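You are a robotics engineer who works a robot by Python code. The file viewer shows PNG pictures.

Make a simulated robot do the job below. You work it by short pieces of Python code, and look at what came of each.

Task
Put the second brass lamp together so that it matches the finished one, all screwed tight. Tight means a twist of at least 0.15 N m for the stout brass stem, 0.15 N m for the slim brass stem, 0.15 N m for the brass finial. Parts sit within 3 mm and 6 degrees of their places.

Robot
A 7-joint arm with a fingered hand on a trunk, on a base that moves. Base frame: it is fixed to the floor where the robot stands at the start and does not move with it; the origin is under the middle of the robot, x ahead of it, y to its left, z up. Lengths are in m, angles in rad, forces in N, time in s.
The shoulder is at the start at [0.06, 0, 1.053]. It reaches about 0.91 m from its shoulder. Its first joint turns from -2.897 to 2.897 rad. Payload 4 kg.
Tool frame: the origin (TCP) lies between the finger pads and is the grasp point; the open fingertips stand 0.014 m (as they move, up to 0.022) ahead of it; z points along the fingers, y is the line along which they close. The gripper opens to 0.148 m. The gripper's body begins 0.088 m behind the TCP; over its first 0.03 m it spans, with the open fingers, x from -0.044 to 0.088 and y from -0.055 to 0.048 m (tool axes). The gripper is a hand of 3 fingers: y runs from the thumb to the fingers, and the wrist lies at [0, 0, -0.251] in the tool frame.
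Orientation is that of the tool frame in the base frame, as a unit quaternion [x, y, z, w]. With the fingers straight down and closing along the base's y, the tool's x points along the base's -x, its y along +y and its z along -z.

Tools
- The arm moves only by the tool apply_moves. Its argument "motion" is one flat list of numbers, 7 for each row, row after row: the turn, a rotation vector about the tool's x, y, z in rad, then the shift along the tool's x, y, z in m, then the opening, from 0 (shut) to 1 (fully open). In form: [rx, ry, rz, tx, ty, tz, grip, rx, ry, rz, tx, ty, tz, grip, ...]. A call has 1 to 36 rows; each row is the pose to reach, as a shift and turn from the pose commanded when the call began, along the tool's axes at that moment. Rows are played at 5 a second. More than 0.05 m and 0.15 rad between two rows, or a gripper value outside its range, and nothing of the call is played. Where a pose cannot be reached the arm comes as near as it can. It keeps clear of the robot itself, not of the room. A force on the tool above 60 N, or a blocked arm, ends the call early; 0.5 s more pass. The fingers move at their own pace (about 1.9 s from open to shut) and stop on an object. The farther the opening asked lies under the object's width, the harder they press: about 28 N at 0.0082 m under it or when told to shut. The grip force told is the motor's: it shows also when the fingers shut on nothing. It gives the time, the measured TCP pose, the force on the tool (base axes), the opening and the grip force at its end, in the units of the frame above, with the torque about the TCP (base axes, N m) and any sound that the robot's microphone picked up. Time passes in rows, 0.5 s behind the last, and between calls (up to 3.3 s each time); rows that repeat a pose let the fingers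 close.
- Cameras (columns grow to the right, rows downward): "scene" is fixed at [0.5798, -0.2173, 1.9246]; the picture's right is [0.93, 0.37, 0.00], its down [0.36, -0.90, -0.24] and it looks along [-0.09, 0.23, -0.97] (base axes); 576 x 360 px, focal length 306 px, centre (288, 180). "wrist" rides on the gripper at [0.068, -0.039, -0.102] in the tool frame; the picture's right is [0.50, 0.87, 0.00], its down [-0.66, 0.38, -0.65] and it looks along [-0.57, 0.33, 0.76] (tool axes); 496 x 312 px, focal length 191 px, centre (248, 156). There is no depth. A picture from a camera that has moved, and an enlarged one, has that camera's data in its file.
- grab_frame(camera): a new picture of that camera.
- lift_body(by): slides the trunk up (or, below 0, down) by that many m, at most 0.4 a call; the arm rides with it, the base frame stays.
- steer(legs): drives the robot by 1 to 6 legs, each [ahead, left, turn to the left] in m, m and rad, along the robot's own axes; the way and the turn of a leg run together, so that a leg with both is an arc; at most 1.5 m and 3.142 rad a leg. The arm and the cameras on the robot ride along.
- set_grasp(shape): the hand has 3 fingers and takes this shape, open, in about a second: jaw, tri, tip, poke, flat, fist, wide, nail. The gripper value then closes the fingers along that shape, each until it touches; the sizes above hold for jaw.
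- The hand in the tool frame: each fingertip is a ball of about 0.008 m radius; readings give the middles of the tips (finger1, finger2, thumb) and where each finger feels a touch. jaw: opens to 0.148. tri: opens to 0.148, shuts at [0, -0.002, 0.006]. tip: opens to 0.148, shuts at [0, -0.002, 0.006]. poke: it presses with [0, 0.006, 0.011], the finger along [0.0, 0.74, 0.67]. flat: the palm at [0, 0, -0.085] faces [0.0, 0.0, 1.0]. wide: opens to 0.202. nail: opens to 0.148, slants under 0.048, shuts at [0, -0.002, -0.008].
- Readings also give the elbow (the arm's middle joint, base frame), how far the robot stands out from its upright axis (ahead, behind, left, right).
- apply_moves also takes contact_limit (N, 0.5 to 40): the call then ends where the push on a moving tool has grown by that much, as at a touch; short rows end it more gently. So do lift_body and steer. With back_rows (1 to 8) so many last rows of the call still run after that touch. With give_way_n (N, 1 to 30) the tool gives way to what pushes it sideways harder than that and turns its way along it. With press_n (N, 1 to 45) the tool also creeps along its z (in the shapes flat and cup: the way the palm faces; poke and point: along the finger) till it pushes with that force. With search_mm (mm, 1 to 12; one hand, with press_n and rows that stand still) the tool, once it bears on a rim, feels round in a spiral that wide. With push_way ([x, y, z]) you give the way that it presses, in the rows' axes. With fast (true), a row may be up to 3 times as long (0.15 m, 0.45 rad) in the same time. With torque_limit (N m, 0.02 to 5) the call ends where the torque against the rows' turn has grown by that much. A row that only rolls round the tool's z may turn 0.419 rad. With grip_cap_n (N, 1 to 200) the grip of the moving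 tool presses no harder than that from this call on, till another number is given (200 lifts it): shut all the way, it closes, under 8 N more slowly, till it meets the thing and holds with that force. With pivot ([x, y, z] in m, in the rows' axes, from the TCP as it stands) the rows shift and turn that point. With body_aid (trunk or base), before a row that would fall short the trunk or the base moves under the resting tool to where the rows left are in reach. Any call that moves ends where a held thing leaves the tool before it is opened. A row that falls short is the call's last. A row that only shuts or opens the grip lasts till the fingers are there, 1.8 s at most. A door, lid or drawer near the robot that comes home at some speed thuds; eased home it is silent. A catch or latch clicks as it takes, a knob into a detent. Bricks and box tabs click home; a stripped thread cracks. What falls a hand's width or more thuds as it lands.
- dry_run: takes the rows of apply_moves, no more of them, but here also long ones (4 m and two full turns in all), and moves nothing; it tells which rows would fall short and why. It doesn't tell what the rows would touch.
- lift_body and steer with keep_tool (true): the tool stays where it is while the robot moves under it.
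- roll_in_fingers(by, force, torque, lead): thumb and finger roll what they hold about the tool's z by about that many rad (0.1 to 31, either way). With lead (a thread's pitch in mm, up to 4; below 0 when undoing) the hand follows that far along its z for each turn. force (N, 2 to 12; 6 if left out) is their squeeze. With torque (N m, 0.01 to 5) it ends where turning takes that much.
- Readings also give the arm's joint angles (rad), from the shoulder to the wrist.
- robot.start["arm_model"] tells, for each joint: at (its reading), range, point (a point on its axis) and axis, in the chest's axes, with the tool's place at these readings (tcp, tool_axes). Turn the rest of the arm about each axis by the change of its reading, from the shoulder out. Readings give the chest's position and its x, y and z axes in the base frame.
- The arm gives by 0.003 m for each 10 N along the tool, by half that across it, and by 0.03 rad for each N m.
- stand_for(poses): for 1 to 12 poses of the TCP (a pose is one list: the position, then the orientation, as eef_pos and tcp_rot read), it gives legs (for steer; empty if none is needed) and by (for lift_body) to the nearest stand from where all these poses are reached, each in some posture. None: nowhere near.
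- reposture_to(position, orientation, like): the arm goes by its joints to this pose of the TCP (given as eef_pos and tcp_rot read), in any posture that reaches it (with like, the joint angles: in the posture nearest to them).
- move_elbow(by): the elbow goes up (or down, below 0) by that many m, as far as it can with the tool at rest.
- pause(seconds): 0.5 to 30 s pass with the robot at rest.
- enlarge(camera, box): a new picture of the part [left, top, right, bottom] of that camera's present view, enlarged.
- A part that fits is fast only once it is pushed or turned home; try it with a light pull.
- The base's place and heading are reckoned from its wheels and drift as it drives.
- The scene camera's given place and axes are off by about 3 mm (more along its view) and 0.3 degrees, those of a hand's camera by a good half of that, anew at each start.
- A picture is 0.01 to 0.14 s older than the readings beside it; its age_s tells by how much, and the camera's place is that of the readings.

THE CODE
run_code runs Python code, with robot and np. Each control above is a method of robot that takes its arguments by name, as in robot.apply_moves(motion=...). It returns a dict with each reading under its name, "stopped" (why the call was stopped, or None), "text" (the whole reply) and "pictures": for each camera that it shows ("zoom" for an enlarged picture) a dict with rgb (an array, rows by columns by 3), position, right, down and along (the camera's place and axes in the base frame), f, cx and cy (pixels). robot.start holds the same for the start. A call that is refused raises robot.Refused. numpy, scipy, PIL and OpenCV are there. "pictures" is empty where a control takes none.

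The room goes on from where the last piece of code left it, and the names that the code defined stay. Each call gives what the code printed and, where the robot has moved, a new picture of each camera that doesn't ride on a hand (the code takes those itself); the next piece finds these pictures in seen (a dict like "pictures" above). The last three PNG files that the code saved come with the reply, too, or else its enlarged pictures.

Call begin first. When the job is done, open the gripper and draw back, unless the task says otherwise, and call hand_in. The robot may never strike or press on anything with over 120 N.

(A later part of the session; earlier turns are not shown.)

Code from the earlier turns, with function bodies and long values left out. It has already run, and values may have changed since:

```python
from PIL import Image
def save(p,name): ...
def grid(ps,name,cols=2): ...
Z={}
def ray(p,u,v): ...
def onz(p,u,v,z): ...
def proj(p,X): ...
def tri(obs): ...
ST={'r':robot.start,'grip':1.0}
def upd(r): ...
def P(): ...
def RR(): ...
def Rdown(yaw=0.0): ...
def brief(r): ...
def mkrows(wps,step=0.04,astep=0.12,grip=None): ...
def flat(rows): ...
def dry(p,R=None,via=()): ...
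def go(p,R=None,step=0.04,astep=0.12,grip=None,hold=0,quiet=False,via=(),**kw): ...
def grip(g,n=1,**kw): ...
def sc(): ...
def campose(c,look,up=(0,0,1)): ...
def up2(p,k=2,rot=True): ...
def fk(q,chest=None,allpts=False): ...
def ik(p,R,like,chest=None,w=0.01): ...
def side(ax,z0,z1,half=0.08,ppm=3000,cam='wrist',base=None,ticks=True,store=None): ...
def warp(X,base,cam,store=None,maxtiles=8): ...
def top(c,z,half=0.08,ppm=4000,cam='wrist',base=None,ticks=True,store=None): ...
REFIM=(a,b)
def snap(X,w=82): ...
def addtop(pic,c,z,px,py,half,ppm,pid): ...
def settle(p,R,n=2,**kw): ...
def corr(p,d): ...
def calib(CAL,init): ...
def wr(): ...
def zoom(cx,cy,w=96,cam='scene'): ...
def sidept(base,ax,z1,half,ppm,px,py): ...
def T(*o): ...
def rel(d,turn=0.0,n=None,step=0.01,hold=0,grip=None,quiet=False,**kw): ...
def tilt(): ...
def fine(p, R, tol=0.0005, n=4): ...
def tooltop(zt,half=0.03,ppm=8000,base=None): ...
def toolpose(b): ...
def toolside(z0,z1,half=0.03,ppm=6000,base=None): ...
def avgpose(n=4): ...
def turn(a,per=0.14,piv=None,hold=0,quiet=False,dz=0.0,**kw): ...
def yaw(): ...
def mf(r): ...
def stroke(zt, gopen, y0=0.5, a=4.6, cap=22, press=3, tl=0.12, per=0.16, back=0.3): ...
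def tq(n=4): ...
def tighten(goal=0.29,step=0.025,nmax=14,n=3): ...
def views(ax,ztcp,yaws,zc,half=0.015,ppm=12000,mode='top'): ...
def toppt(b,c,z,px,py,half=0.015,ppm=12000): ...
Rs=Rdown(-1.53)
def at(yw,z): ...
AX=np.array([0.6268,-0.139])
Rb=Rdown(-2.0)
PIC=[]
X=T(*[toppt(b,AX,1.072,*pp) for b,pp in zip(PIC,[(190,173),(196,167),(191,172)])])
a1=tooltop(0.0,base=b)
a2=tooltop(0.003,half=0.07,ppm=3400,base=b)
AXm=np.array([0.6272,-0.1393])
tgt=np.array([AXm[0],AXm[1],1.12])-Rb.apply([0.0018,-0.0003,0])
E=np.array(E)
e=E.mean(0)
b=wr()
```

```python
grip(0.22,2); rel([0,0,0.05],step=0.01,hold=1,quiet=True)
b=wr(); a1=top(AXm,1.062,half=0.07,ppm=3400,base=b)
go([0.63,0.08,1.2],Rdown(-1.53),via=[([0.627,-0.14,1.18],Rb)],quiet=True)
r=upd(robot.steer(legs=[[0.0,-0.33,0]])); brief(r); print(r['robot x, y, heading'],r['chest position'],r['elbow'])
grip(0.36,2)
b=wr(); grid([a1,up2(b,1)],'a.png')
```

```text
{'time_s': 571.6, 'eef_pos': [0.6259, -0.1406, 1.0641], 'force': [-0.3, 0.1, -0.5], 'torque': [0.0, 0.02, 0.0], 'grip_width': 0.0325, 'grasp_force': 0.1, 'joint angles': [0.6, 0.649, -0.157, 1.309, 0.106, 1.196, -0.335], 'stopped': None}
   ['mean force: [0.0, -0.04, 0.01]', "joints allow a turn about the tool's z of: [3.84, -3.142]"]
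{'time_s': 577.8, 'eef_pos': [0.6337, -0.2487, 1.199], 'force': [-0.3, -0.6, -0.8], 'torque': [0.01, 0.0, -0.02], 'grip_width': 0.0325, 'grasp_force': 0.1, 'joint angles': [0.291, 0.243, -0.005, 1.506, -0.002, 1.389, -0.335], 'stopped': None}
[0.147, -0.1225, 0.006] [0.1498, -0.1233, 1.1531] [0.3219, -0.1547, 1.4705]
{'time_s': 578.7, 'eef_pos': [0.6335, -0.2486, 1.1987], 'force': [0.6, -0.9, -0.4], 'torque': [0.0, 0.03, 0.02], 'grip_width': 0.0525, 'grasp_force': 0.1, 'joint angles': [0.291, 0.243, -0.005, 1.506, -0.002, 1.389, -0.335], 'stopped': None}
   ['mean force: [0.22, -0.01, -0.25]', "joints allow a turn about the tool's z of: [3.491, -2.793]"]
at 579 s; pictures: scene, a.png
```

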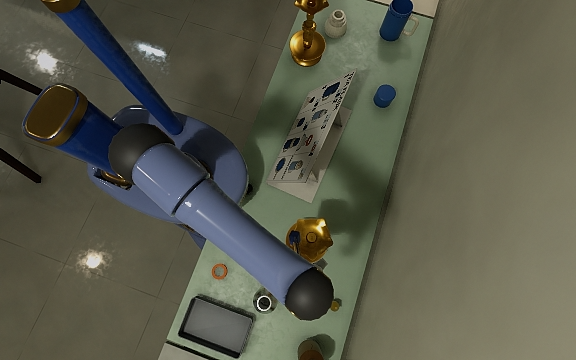

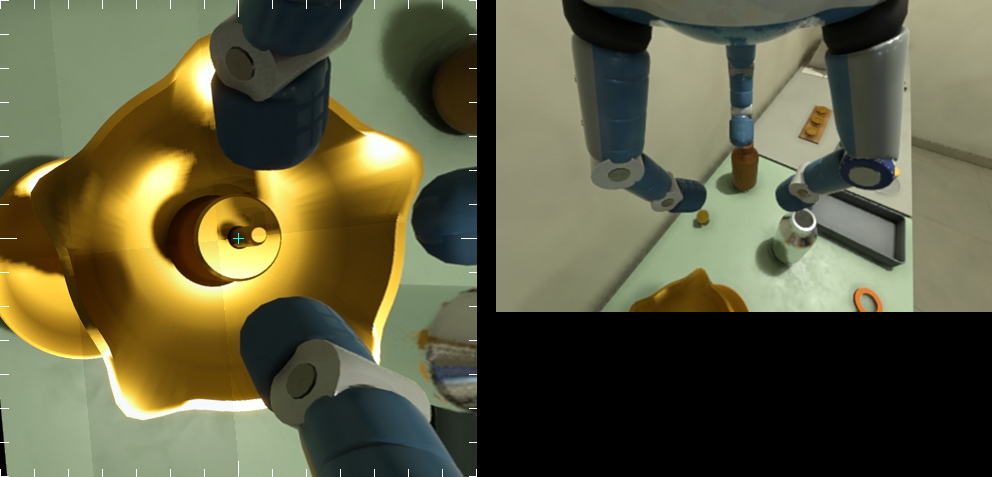

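```python
def clear():
    p,R,pts=fk(ST['r']['joint angles'],allpts=True)
    segs=[(pts[1],np.array(ST['r']['elbow'])),(np.array(ST['r']['elbow']),pts[5]),(pts[5],p)]
    L=[np.array([AXm[0]+r*np.cos(a),AXm[1]+r*np.sin(a),z]) for r,z in((0.06,1.062),(0,1.075)) for a in np.arange(0,6.3,0.3)]
    out=[]
    for a,b in segs:
        d=[np.linalg.norm(x-(a+(b-a)*np.clip((x-a)@(b-a)/((b-a)@(b-a)),0,1))) for x in L]; out.append(round(min(d),3))
    return out
FN=np.array([0.789,-0.305])
print(onz(Z['low'],866-576,670-360,0.781))
go([0.765,-0.305,1.0],Rs,via=[([0.74,-0.30,1.15],Rs)],step=0.025,hold=1); print(clear())
go([0.765,-0.305,0.91],Rs,step=0.02,hold=3,quiet=True); rel([0,0,0],hold=1,quiet=True); print(clear())
b=wr(); BF=b; a1=side(FN,0.77,0.87,half=0.03,ppm=5000,base=b)
turn(-1.0,hold=3,quiet=True); rel([0,0,0],hold=1,quiet=True); print(clear(),yaw())
b=wr(); BF2=b; a2=side(FN,0.77,0.87,half=0.03,ppm=5000,base=b)
grid([a1,a2,up2(b,1)],'a.png',3)
```

```text
[ 0.76337498 -0.47643059  0.781     ]
{'time_s': 581.9, 'eef_pos': [0.7647, -0.3054, 1.0004], 'force': [-0.2, 0.6, -0.4], 'torque': [-0.02, -0.03, -0.03], 'grip_width': 0.0529, 'grasp_force': 0.0, 'joint angles': [0.316, 0.838, -0.014, 1.155, 0.009, 1.15, -0.36], 'stopped': None}
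   ["joints allow a turn about the tool's z of: [3.84, -2.967]"]
[np.float64(0.289), np.float64(0.235), np.float64(0.156)]
[np.float64(0.262), np.float64(0.17), np.float64(0.157)]
[np.float64(0.268), np.float64(0.172), np.float64(0.157)] -0.5283073192359679
at 587 s; pictures: scene, a.png
```

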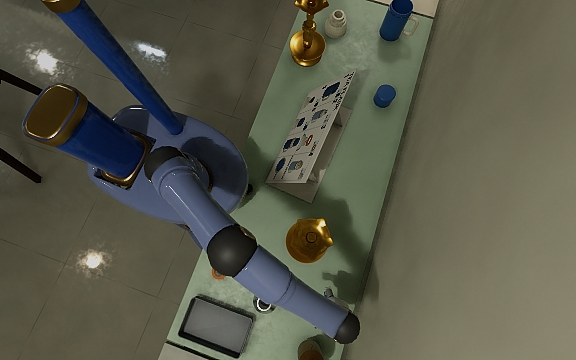

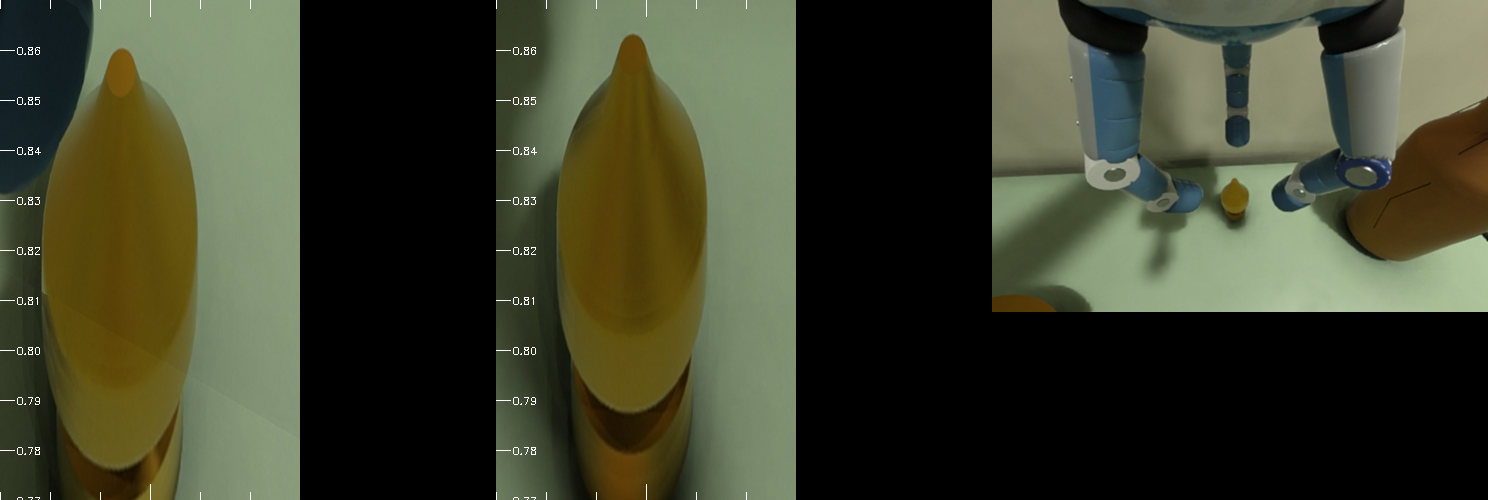

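```python
X=T(sidept(BF,FN,0.87,.03,5000,121.5,73),sidept(BF2,FN,0.87,.03,5000,136.5,55))
turn(1.0,quiet=True)
go([X[0],X[1],0.88],Rs,step=0.005,contact_limit=4,hold=2,quiet=True); print(clear(),P())
rel([X[0]-P()[0],X[1]-P()[1],0.8235-P()[2]],step=0.004,contact_limit=4,hold=1); print(clear())
b=wr(); grid([up2(b,1),tooltop(-0.028,base=b),toolside(-0.04,0.08,ppm=4000,base=b)],'a.png',3)
```

```text
[ 0.7944 -0.3022  0.8514] res mm [np.float64(0.3), np.float64(0.3)]
[np.float64(0.219), np.float64(0.149), np.float64(0.176)] [ 0.7954 -0.3018  0.8809]
{'time_s': 594.6, 'eef_pos': [0.7937, -0.3035, 0.8232], 'force': [-0.1, 1.0, 0.7], 'torque': [0.0, -0.02, 0.01], 'grip_width': 0.0529, 'grasp_force': 0.1, 'joint angles': [0.304, 1.22, -0.007, 0.977, 0.01, 0.946, -0.349], 'stopped': None}
   ["joints allow a turn about the tool's z of: [3.665, -2.967]"]
[np.float64(0.185), np.float64(0.112), np.float64(0.176)]
at 595 s; pictures: scene, a.png
```

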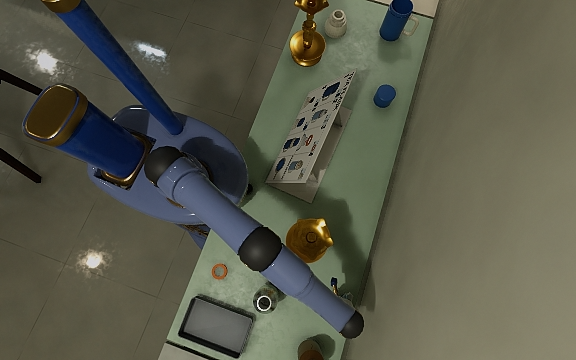

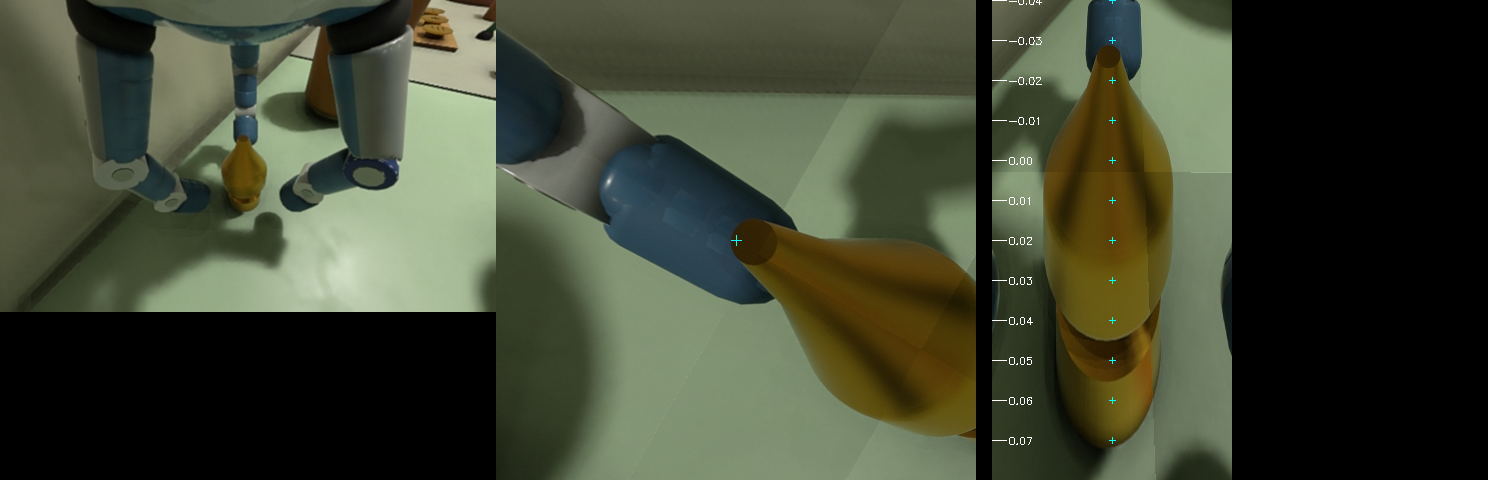

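```python
rel(RR().apply([0.0016,0.0001,0]),hold=2,quiet=True)
r=grip(0.0,4,grip_cap_n=18); print(r['fingertips']); ZG=P()[2]
r=rel([-0.003,0,0.04],step=0.008,hold=3); print(r['fingertips'],tilt())
b=wr(); grid([up2(b,1),tooltop(-0.028,base=b),toolside(-0.04,0.08,ppm=4000,base=b)],'a.png',3)
```

```text
{'time_s': 598.2, 'eef_pos': [0.7948, -0.3013, 0.8221], 'force': [0.2, -0.3, -0.9], 'torque': [0.02, 0.0, 0.02], 'grip_width': 0.0267, 'grasp_force': 17.6, 'joint angles': [0.3, 1.218, -0.007, 0.983, 0.01, 0.944, -0.344], 'stopped': None}
   ['mean force: [-0.07, 0.08, 0.1]', 'touch: [[0.0122, 0.0066, 0.0062], [-0.0153, 0.0092, 0.0062], [-0.0011, -0.0145, 0.0066]]', "joints allow a turn about the tool's z of: [3.665, -2.967]"]
[[0.0164, 0.0087, 0.0061], [-0.02, 0.0109, 0.0046], [-0.0009, -0.0194, 0.0047]]
{'time_s': 600.1, 'eef_pos': [0.7898, -0.3016, 0.8656], 'force': [-0.5, -1.5, -3.6], 'torque': [0.02, 0.01, 0.03], 'grip_width': 0.0267, 'grasp_force': 18.2, 'joint angles': [0.304, 1.121, -0.007, 1.044, 0.01, 0.979, -0.347], 'stopped': None}
   ['mean force: [0.26, 0.28, -2.75]', 'touch: [[0.0125, 0.0073, 0.0068], [-0.015, 0.009, 0.0062], [-0.0011, -0.0148, 0.0052]]', "joints allow a turn about the tool's z of: [3.665, -2.967]"]
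[[0.0164, 0.0087, 0.0061], [-0.02, 0.0109, 0.0046], [-0.0009, -0.0194, 0.0047]] [-0.0015  0.0042 -1.    ]
at 600 s; pictures: scene, a.png
```

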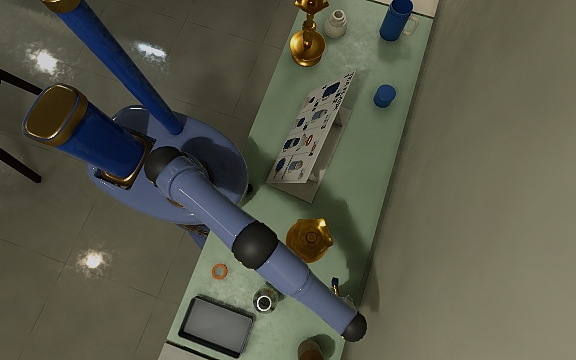

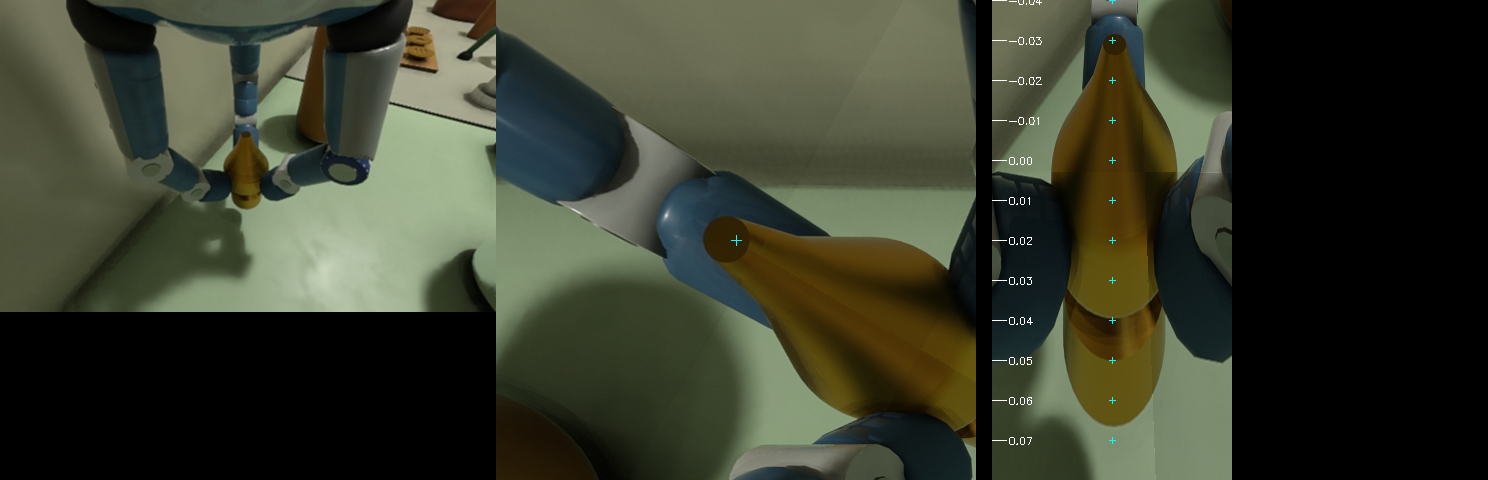

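```python
go([0.74,-0.29,1.19],Rs,via=[([0.77,-0.30,0.95],Rs)],step=0.03,quiet=True)
AXg=np.array([0.631,-0.136])
ims,PIC=views(AXg,1.19,(-2.095,-3.666,-2.095,-0.524),1.072); grid(ims,'a.png',4); brief(ST['r'])
```

```text
{'time_s': 619.2, 'eef_pos': [0.6312, -0.1347, 1.189], 'force': [-0.2, 0.3, -2.2], 'torque': [0.01, 0.01, 0.0], 'grip_width': 0.0269, 'grasp_force': 18.1, 'joint angles': [0.131, 0.188, 0.108, 1.607, -0.019, 1.347, -1.061], 'stopped': None}
   ['mean force: [0.22, 0.02, -2.61]', 'touch: [[0.0126, 0.0076, 0.0061], [-0.0163, 0.0088, 0.005], [-0.0017, -0.015, 0.0055]]', "joints allow a turn about the tool's z of: [4.189, -1.92]"]
at 619 s; pictures: scene, a.png
```

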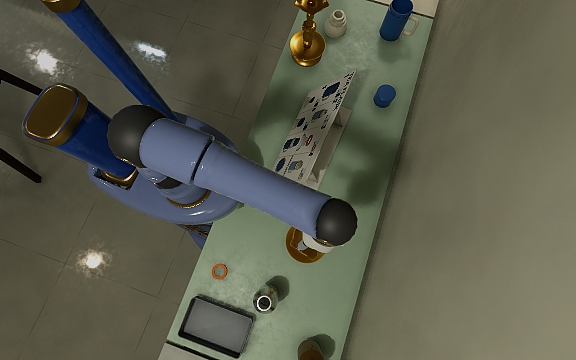

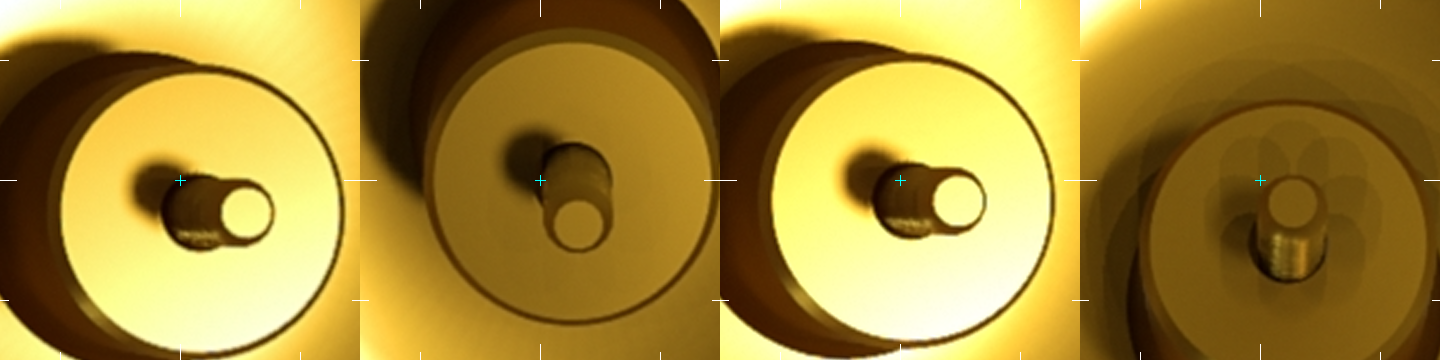

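```python
X=T(*[toppt(b,AXg,1.072,*pp) for b,pp in zip(PIC,[(246,212),(577-360,225),(958-720,202),(1293-1080,202)])])
AX=X[:2].copy(); AXm=AX.copy()
offt=np.array([-0.0012,0.0002,0])
p,R=at(-0.87,1.15); go(p,R,hold=2,quiet=True)
p,R=at(-0.87,1.121); go(p,R,step=0.01,hold=3,quiet=True); rel([0,0,0],hold=1,quiet=True); print((P()-p)*1000)
b=wr(); a1=toolside(0.02,0.12,half=0.025,ppm=7000,base=b)
turn(-1.57,piv=offt,hold=3,quiet=True); rel([0,0,0],hold=1,quiet=True); p,R=at(0.7,1.121); print((P()-p)*1000,yaw(),ST['r']['joint angles'])
b=wr(); a2=toolside(0.02,0.12,half=0.025,ppm=7000,base=b)
grid([a1,a2],'a.png')
```

```text
[ 0.6285 -0.1393  1.0759] res mm [np.float64(0.8), np.float64(0.3), np.float64(0.7), np.float64(0.9)]
[ 2.77896703 -0.72173526  1.5       ]
[ 1.24127648  0.19252382 -0.7       ] 0.6960052180257107 [0.265, 0.227, 0.251, 1.78, -0.063, 1.14, -2.255]
at 628 s; pictures: scene, a.png
```

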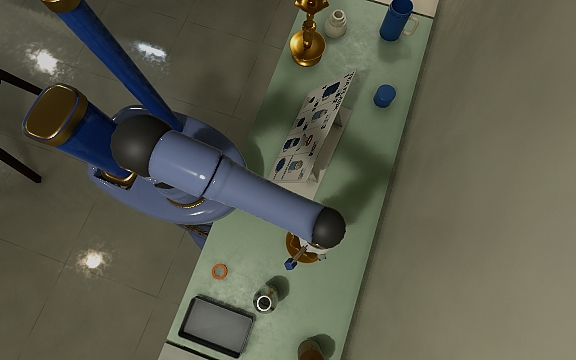

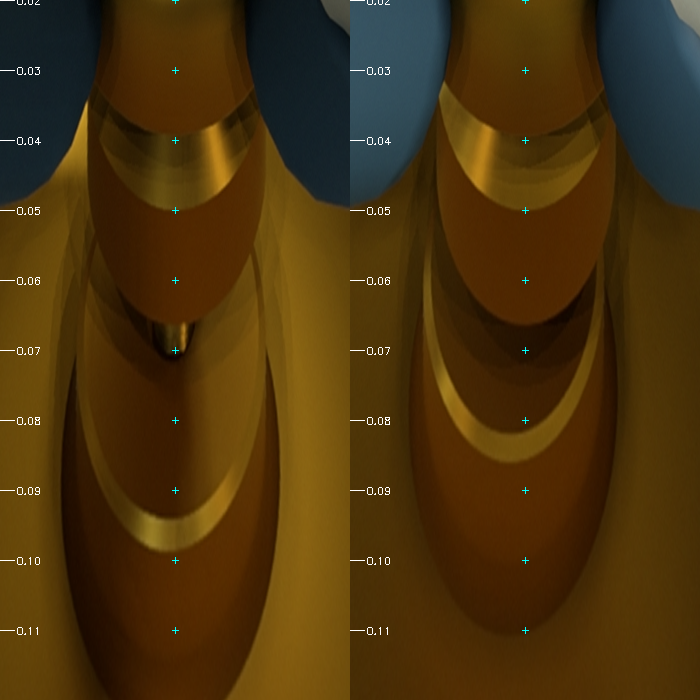

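```python
rel([-0.0016,0.0011,0],hold=3,quiet=True); rel([0,0,0],hold=1,quiet=True); print(P())
b=wr(); a2=toolside(0.02,0.12,half=0.025,ppm=7000,base=b)
turn(1.57,piv=offt,hold=3,quiet=True); rel([0,0,0],hold=1,quiet=True); print(P())
b=wr(); a1=toolside(0.02,0.12,half=0.025,ppm=7000,base=b)
turn(-1.57,piv=offt,hold=3,quiet=True); rel([0,0,0],hold=1,quiet=True); print(P())
b=wr(); a3=toolside(0.02,0.12,half=0.025,ppm=7000,base=b)
grid([a1,a2,a3],'a.png',3)
```

```text
[ 0.627  -0.1405  1.1204]
[ 0.6257 -0.1392  1.1222]
[ 0.6268 -0.1406  1.1205]
at 639 s; pictures: scene, a.png
```

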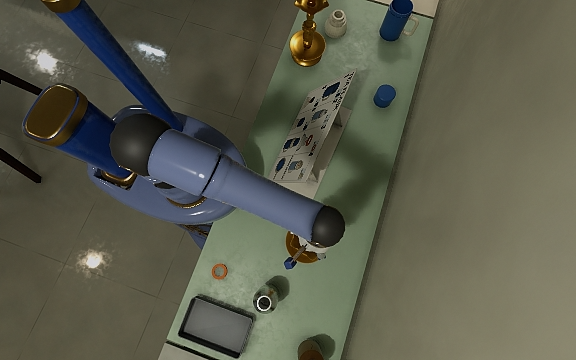

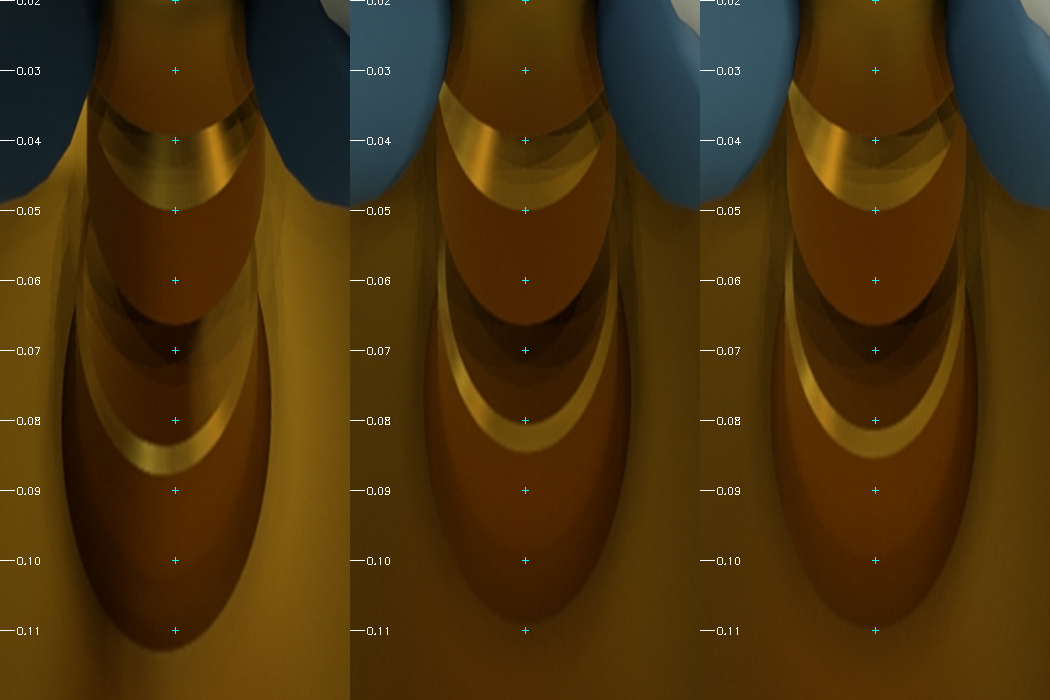

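```python
rel([0.0000,0.0005,0],hold=1,quiet=True)
r=rel([0,0,-0.013],step=0.0006,contact_limit=4,hold=2)
print(tq(2),P())
r=rel([0,0,-0.002],step=0.0004,contact_limit=5,hold=2)
print(tq(2),P())
b=wr(); grid([toolside(0.02,0.12,half=0.025,ppm=7000,base=b)],'a.png',1)
```

```text
{'time_s': 643.9, 'eef_pos': [0.6266, -0.1392, 1.1115], 'force': [0.2, -2.0, -2.1], 'torque': [-0.01, 0.0, -0.01], 'grip_width': 0.0266, 'grasp_force': 17.3, 'joint angles': [0.26, 0.23, 0.25, 1.808, -0.072, 1.107, -2.244], 'stopped': "stopped in row 19: the force on the tool changed by as much as was asked; the commanded pose now lies on the row's line, as far along as the tool got"}
   ['touch: [[0.0118, 0.007, 0.0055], [-0.0153, 0.0087, 0.0052], [-0.0013, -0.0153, 0.006]]', "joints allow a turn about the tool's z of: [5.411, -0.873]", "stopped in row 19: the force on the tool changed by as much as was asked; the commanded pose now lies on the row's line, as far along as the tool got"]
(array([ 0.   ,  0.005, -0.005]), array([-0.01 , -2.675, -2.605])) [ 0.6266 -0.1392  1.1115]
{'time_s': 646.8, 'eef_pos': [0.6265, -0.1392, 1.1113], 'force': [0.9, -3.0, -0.9], 'torque': [-0.01, -0.02, -0.04], 'grip_width': 0.0266, 'grasp_force': 17.7, 'joint angles': [0.26, 0.23, 0.25, 1.81, -0.072, 1.105, -2.244], 'stopped': None}
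   ['mean force: [0.58, -2.68, 0.11]', 'touch: [[0.0122, 0.0072, 0.0064], [-0.0146, 0.0084, 0.0049], [-0.0009, -0.015, 0.0055]]', "joints allow a turn about the tool's z of: [5.411, -0.873]"]
(array([-0.01 ,  0.025,  0.025]), array([ 0.45 , -2.655, -0.115])) [ 0.6265 -0.1391  1.1113]
at 648 s; pictures: scene, a.png
```

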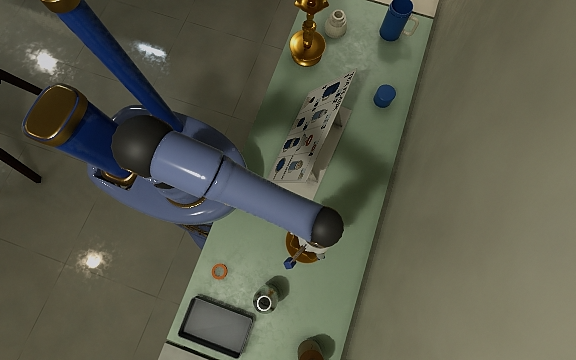

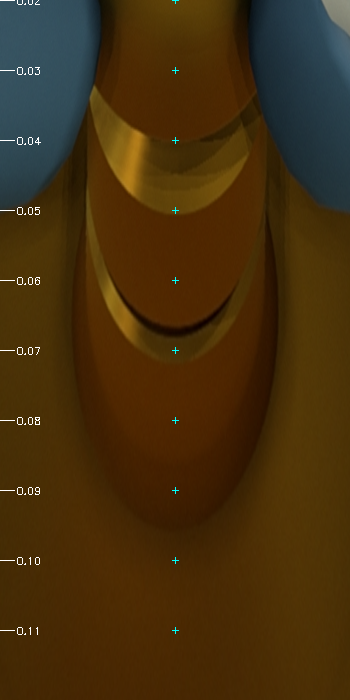

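```python
rel([0.0001,-0.0007,0.0],hold=3,quiet=True); print(tq(1),P())
log=[(yaw(),P())]
for i in range(2):
    r=turn(2.1,piv=offt,press_n=2.5,torque_limit=0.12,hold=2); log.append((yaw(),P()))
    if r['stopped']: break
print(log, np.mean([l[1] for l in log],0))
if not r['stopped']:
    for i in range(3):
        r=rel([0,0,0.001],hold=3,quiet=True); print(r['eef_pos'],r['mean force'])
    r=rel([0,0,-0.002],hold=3,quiet=True); print(r['eef_pos'],r['mean force'])
b=wr(); grid([up2(b,1),toolside(-0.04,0.10,ppm=4500,base=b)],'a.png')
```

```text
(array([ 0.01, -0.01, -0.01]), array([ 0.05, -1.1 ,  1.14])) [ 0.6266 -0.1393  1.1113]
{'time_s': 653.5, 'eef_pos': [0.6263, -0.1376, 1.11], 'force': [0.3, 2.9, 0.3], 'torque': [0.01, 0.01, 0.03], 'grip_width': 0.027, 'grasp_force': 17.4, 'joint angles': [0.038, 0.227, -0.002, 1.806, -0.003, 1.105, -0.199], 'stopped': None}
   ['mean force: [-1.15, 2.73, -0.07]', 'touch: [[0.0122, 0.0083, 0.0063], [-0.0147, 0.0087, 0.005], [-0.001, -0.0158, 0.0046]]', "joints allow a turn about the tool's z of: [3.316, -2.967]"]
{'time_s': 657.4, 'eef_pos': [0.6293, -0.1395, 1.1104], 'force': [3.0, 1.6, -0.6], 'torque': [0.08, -0.02, 0.0], 'grip_width': 0.0272, 'grasp_force': 17.8, 'joint angles': [-0.18, 0.241, -0.264, 1.798, 0.066, 1.11, 1.834], 'stopped': None}
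   ['mean force: [2.76, 1.2, 0.17]', 'touch: [[0.0126, 0.0081, 0.0059], [-0.0148, 0.0091, 0.0047], [0.0, -0.0148, 0.0049]]', "joints allow a turn about the tool's z of: [1.222, -5.061]"]
[(np.float64(0.6978801466054831), array([ 0.6266, -0.1393,  1.1113])), (np.float64(-1.4051035348685723), array([ 0.6263, -0.1376,  1.11  ])), (np.float64(2.7777752437803884), array([ 0.6293, -0.1395,  1.1104]))] [ 0.6274     -0.1388      1.11056667]
[0.6293, -0.1397, 1.1105] [3.29, 1.57, -2.19]
[0.6293, -0.1397, 1.1105] [2.72, 1.2, -2.21]
[0.6293, -0.1396, 1.1107] [2.33, 1.43, -4.74]
[0.6293, -0.1396, 1.1104] [2.29, 1.32, -0.56]
at 663 s; pictures: scene, a.png
```

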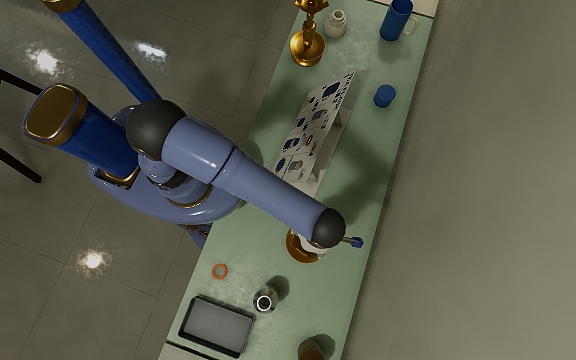

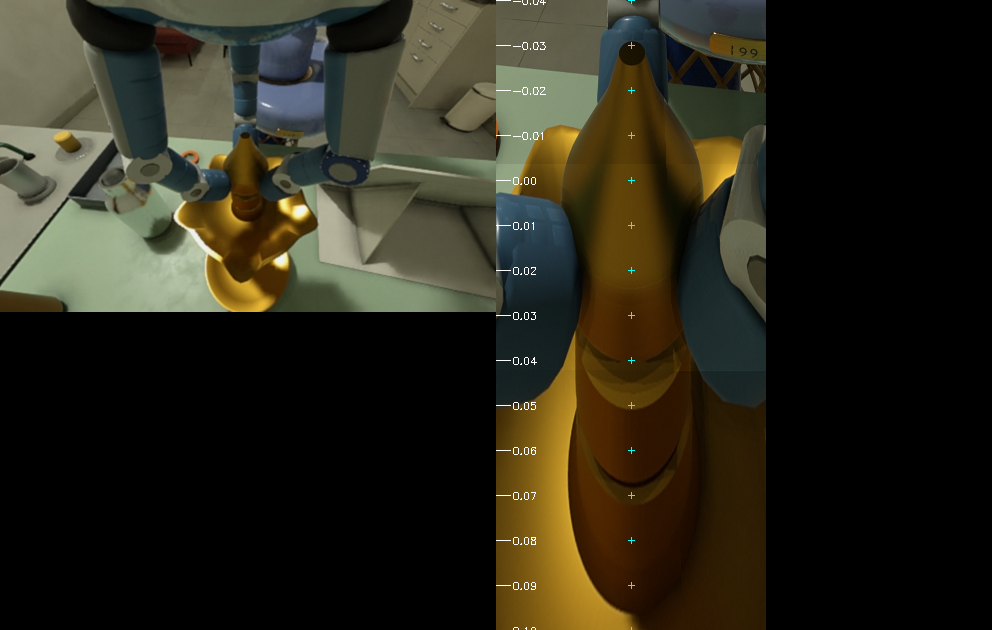

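```python
rel([0.0005,0.0003,0],hold=1,quiet=True)
grip(0.36,2)
rel(RR().apply([-0.0012,0.0002,0]),hold=1,quiet=True)
ims=[]
for k in range(3):
    rel([0,0,0],hold=2,quiet=True); print(yaw(),P()); ims.append(tooltop(-0.028,half=0.008,ppm=20000))
    if k<2: turn(-2.09,per=0.25,hold=1,quiet=True)
grid(ims,'a.png',3)
```

```text
{'time_s': 665.1, 'eef_pos': [0.6296, -0.1387, 1.1106], 'force': [0.0, 0.4, -0.4], 'torque': [0.0, -0.01, -0.02], 'grip_width': 0.0532, 'grasp_force': 0.0, 'joint angles': [-0.18, 0.243, -0.264, 1.798, 0.066, 1.11, 1.831], 'stopped': None}
   ['mean force: [0.59, 0.2, -0.04]', "joints allow a turn about the tool's z of: [1.222, -5.061]"]
2.783675963672329 [ 0.6293 -0.1407  1.1077]
-1.4150872989211276 [ 0.6288 -0.1406  1.1081]
0.6770332184743162 [ 0.6288 -0.1392  1.1099]
at 672 s; pictures: scene, a.png
```

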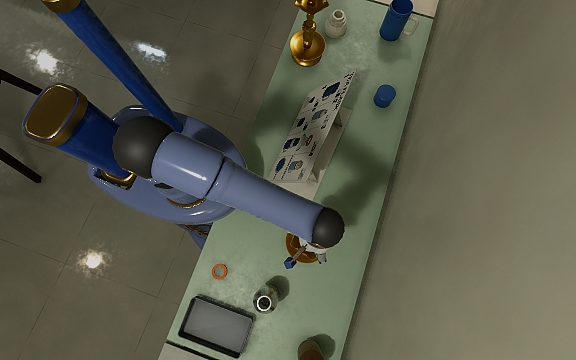

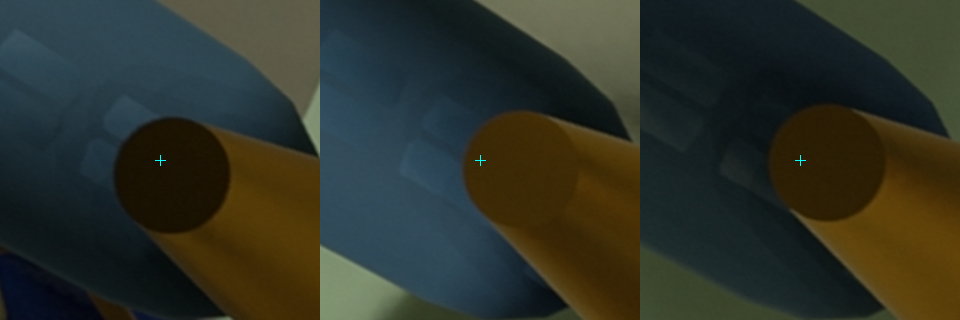

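```python
o=np.array([[0.6,-0.75,0],[2.05,-0.4,0],[1.4,-0.1,0]])*1e-3; o-=o.mean(0)
e=np.mean([Rdown(y).apply(v) for y,v in zip((2.784,-1.415,0.677),o)],0); print(e*1000)
rel([e[0],e[1],0],hold=2,quiet=True)
def stroke2(a=4.2,cap=20,press=2.5,tl=0.12):
    ST['grip']=0.0; r=upd(robot.apply_moves(motion=flat([[0,0,0,0,0,0,0]]*4),grip_cap_n=cap)); p0=P(); f0=mf(r)
    r=turn(a,per=0.15,press_n=press,torque_limit=tl,quiet=True,hold=1)
    print('start',p0,f0,'end',r['eef_pos'],'F',r['force'],'T',r['torque'],'yaw %.2f'%yaw(),'w',r['grip_width'])
    return r
def back2(a=4.2):
    ST['grip']=0.36; upd(robot.apply_moves(motion=flat([[0,0,0,0,0,0,0.36]]*2)))
    rel([0,0,1.108-0.001*NS-P()[2]],quiet=True); turn(-a,per=0.3,hold=2,quiet=True)
NS=0
for i in range(3):
    if i: back2()
    r=stroke2(); NS+=0.7
    if r['stopped']: break
b=wr(); grid([up2(b,1),toolside(-0.04,0.10,ppm=4500,base=b)],'a.png')
```

```text
[-0.30512873  0.49479172  0.        ]
start [ 0.629  -0.1386  1.1092] [-0.24, 0.07, -0.02] end [0.628, -0.1391, 1.1085] F [1.1, 0.0, 3.1] T [-0.02, -0.05, 0.02] yaw 2.76 w 0.0262
start [ 0.6306 -0.1395  1.1067] [0.08, -0.43, 0.13] end [0.6284, -0.1391, 1.1047] F [-2.8, -2.7, 3.8] T [0.08, 0.01, 0.01] yaw 2.76 w 0.0273
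start [ 0.6293 -0.1373  1.1052] [0.45, 0.12, 0.18] end [0.6272, -0.1386, 1.1026] F [-2.9, -1.5, 3.2] T [-0.01, 0.04, 0.03] yaw 2.75 w 0.0286
at 710 s; pictures: scene, a.png
```

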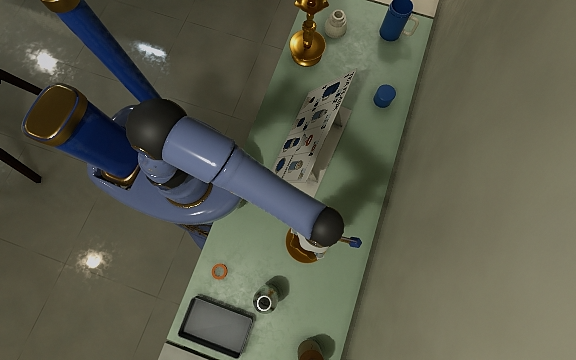

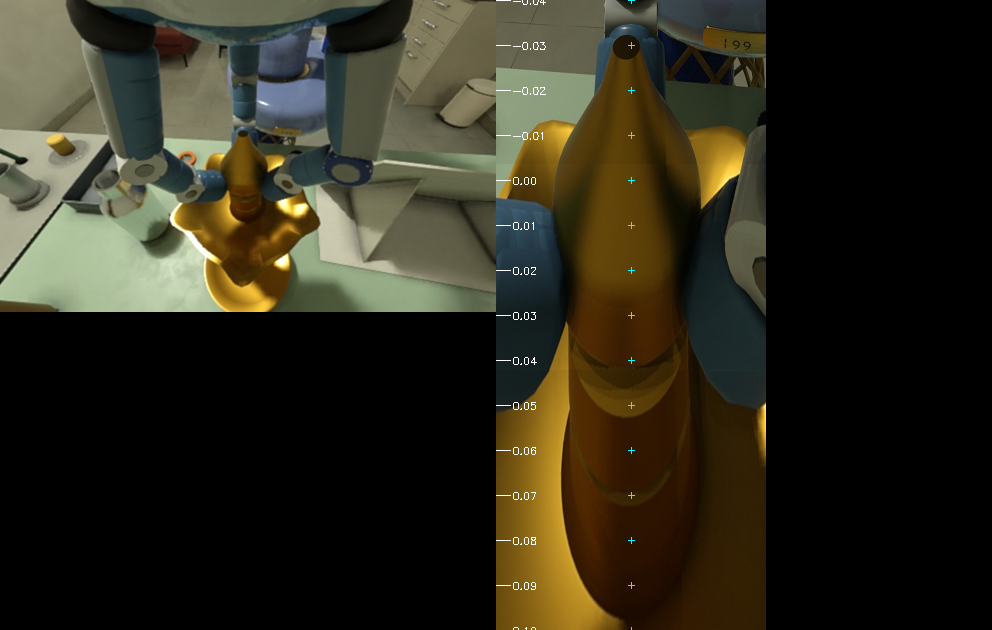

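```python
NS=1.0
for i in range(3):
    back2()
    if i==0: rel([-0.0005,-0.0004,0],hold=1,quiet=True)
    r=stroke2(); NS+=0.4
    if r['stopped']: break
b=wr(); grid([up2(b,1),toolside(-0.04,0.10,ppm=4500,base=b)],'a.png')
```

```text
start [ 0.6283 -0.1373  1.1075] [0.5, -0.23, 0.12] end [0.6273, -0.1389, 1.1057] F [0.8, -1.1, 2.0] T [0.02, 0.0, 0.04] yaw 2.76 w 0.028
start [ 0.6278 -0.138   1.105 ] [0.0, 0.07, 0.1] end [0.6273, -0.1385, 1.103] F [0.1, -3.6, 2.8] T [-0.01, -0.01, 0.02] yaw 2.76 w 0.0294
{'time_s': 750.6, 'eef_pos': [0.6289, -0.1388, 1.1054], 'force': [0.3, 0.2, 2.2], 'torque': [0.03, 0.05, 0.05], 'grip_width': 0.0312, 'grasp_force': 20.6, 'joint angles': [0.129, 0.237, 0.101, 1.81, -0.03, 1.093, -1.079], 'stopped': 'stopped in row 9: the torque grew by the amount asked; the commanded pose is now the measured one'}
   ['touch: [[0.0144, 0.0064, 0.0045], [-0.0131, 0.008, 0.0043], [0.0004, -0.0165, 0.0049]]', "joints allow a turn about the tool's z of: [4.189, -2.094]", 'stopped in row 9: the torque grew by the amount asked; the commanded pose is now the measured one']
start [ 0.6273 -0.1378  1.1064] [-0.25, -0.08, 0.07] end [0.6289, -0.1388, 1.1054] F [0.3, 0.2, 2.2] T [0.03, 0.05, 0.05] yaw -0.50 w 0.0312
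at 751 s; pictures: scene, a.png
```

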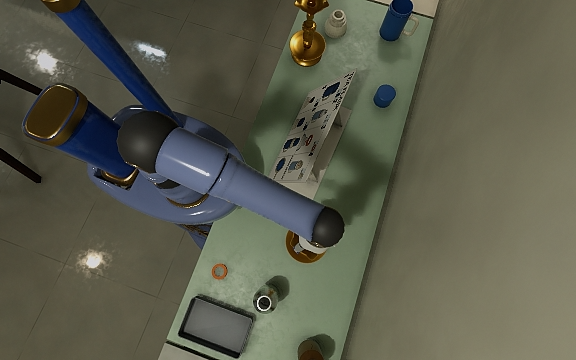

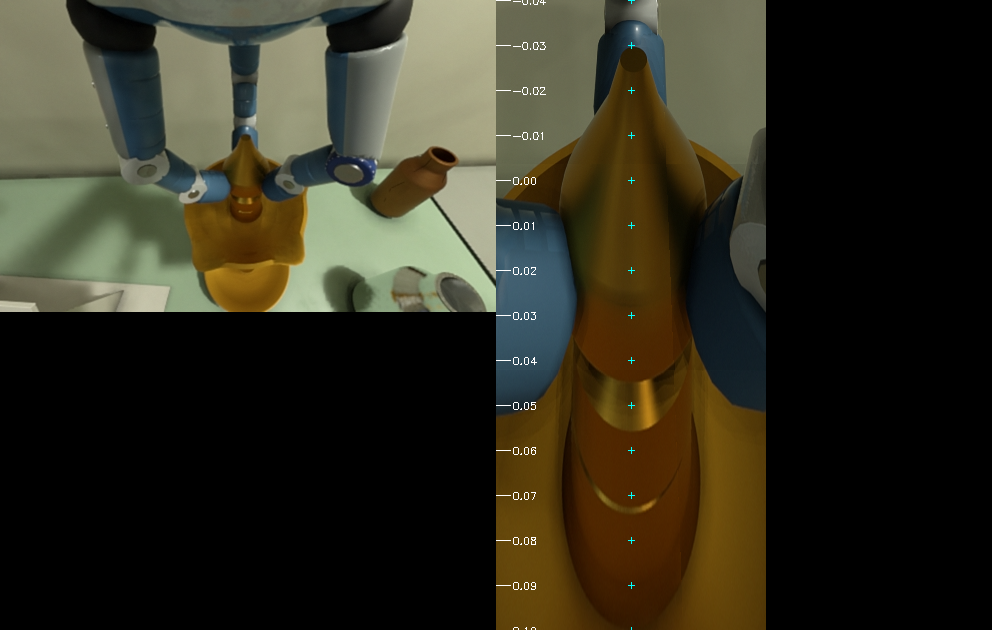

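```python
grip(0.0,3,grip_cap_n=28); print(tq(3))
tighten(goal=0.25,step=0.04,nmax=12,n=5)
```

```text
{'time_s': 751.2, 'eef_pos': [0.6288, -0.1388, 1.1052], 'force': [0.3, 0.7, 1.9], 'torque': [0.02, 0.01, 0.07], 'grip_width': 0.0312, 'grasp_force': 28.0, 'joint angles': [0.131, 0.236, 0.101, 1.812, -0.03, 1.093, -1.079], 'stopped': None}
   ['mean force: [0.28, 0.51, 0.72]', 'touch: [[0.0136, 0.0073, 0.0046], [-0.0134, 0.0076, 0.0049], [-0.0001, -0.0161, 0.0042]]', "joints allow a turn about the tool's z of: [4.189, -2.094]"]
(array([0.01666667, 0.00666667, 0.07333333]), array([-0.17333333,  0.29      ,  0.68333333]))
0.040 yaw -0.538 Tz 0.158 [0.04 0.04] [-0.8  2.   0.5] [] None
0.080 yaw -0.574 Tz 0.172 [ 0.01 -0.01] [0.4 0.2 0.4] [] None
0.120 yaw -0.618 Tz 0.164 [-0.02 -0.02] [ 2.5  0.5 -0.1] [] None
0.160 yaw -0.654 Tz 0.176 [ 0.   -0.01] [ 0.6 -0.1  0.8] [] None
0.200 yaw -0.696 Tz 0.200 [-0.    0.01] [ 0.1 -0.1  1. ] [] None
0.240 yaw -0.735 Tz 0.202 [0.01 0.02] [-0.  -0.4  0.6] [] None
0.280 yaw -0.775 Tz 0.200 [ 0.   -0.01] [ 2.7  0.5 -0. ] [] None
0.320 yaw -0.815 Tz 0.226 [-0.01 -0.01] [2.3 0.5 0.9] [] None
0.360 yaw -0.854 Tz 0.236 [-0.01  0.01] [ 0.2 -0.5  0.7] [] None
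0.400 yaw -0.898 Tz 0.244 [-0.02 -0.01] [2.6 0.4 0.8] [] None
0.440 yaw -0.934 Tz 0.260 [-0.02  0.  ] [ 2.6  0.6 -0.1] [] None
at 788 s; pictures: scene
```

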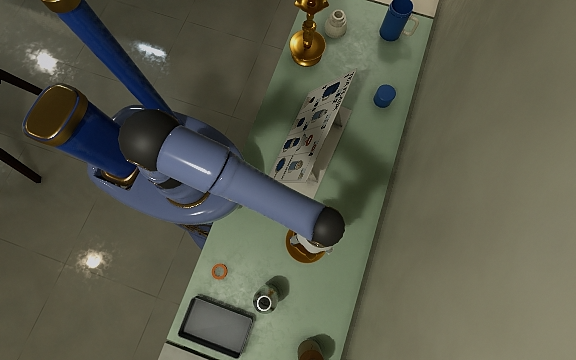

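```python
turn(-0.06,quiet=True,hold=1); print(tq(2))
grip(0.5,2); rel([0,0,0.12],step=0.015,quiet=True)
go([0.55,-0.25,1.25],Rdown(-0.3),quiet=True)
r=upd(robot.steer(legs=[[-0.12,0.0,0]])); print(r['robot x, y, heading'],r['eef_pos'],r['stopped'])
grip(1.0,2)
p,R=campose([0.29,-0.36,1.12],[0.68,-0.22,1.02]); print(p,dry(p,R)); print(ik(p,R,ST['r']['joint angles']))
```

```text
(array([-0.06 , -0.015,  0.09 ]), array([ 1.965,  1.525, -0.085]))
{'time_s': 792.0, 'eef_pos': [0.6284, -0.1389, 1.1058], 'force': [-0.3, -0.6, 0.2], 'torque': [-0.02, -0.01, 0.01], 'grip_width': 0.0735, 'grasp_force': 0.0, 'joint angles': [0.087, 0.234, 0.054, 1.812, -0.023, 1.093, -0.705], 'stopped': None}
   ['mean force: [0.61, 0.37, -0.06]', "joints allow a turn about the tool's z of: [3.84, -2.443]"]
[0.0284, -0.1248, 0.005] [0.4287, -0.2509, 1.248] None
{'time_s': 798.8, 'eef_pos': [0.4288, -0.2508, 1.2481], 'force': [0.1, -0.3, 0.2], 'torque': [0.01, 0.01, 0.04], 'grip_width': 0.148, 'grasp_force': 0.2, 'joint angles': [0.298, 0.007, -0.07, 1.649, 0.007, 1.491, -1.635], 'stopped': None}
   ['mean force: [0.05, 0.14, -0.04]', "joints allow a turn about the tool's z of: [4.538, -1.222]"]
[ 0.40633833 -0.31821472  1.08246678] every row is in reach
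fingertips at the last pose, as now bent (base frame): [[0.354, -0.262, 1.053], [0.473, -0.295, 1.125], [0.403, -0.395, 1.053]]
(array([ 0.62118006,  0.03743915, -0.32682881,  2.31621891,  0.89097282,
        0.81883834, -2.97399017]), np.float64(0.00019249198072667778))
at 799 s; pictures: scene
```

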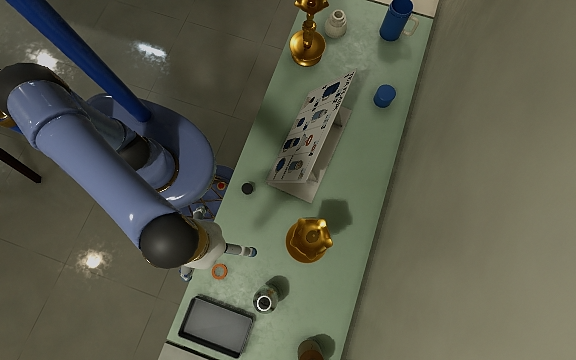

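```python
go(p,R,hold=3); rel([0,0,0],hold=1,quiet=True)
b=wr(); Image.fromarray(up2(b,2)).save('c.png')
a=side(AX,0.96,1.16,half=0.07,ppm=4000,base=b);b2=side(AX,0.77,0.97,half=0.08,ppm=4000,base=b)
grid([REFIM[0],a],'a.png'); grid([REFIM[1],b2],'b.png')
```

```text
{'time_s': 800.6, 'eef_pos': [0.4046, -0.3179, 1.0809], 'force': [0.3, -0.5, 0.1], 'torque': [0.01, -0.01, 0.01], 'grip_width': 0.148, 'grasp_force': 0.1, 'joint angles': [0.49, 0.037, -0.457, 2.323, 0.899, 0.819, -2.985], 'stopped': None}
   ['mean force: [-0.11, -0.29, -0.16]', "joints allow a turn about the tool's z of: [5.934, 0.0]"]
at 801 s; pictures: scene, c.png, a.png, b.png
```

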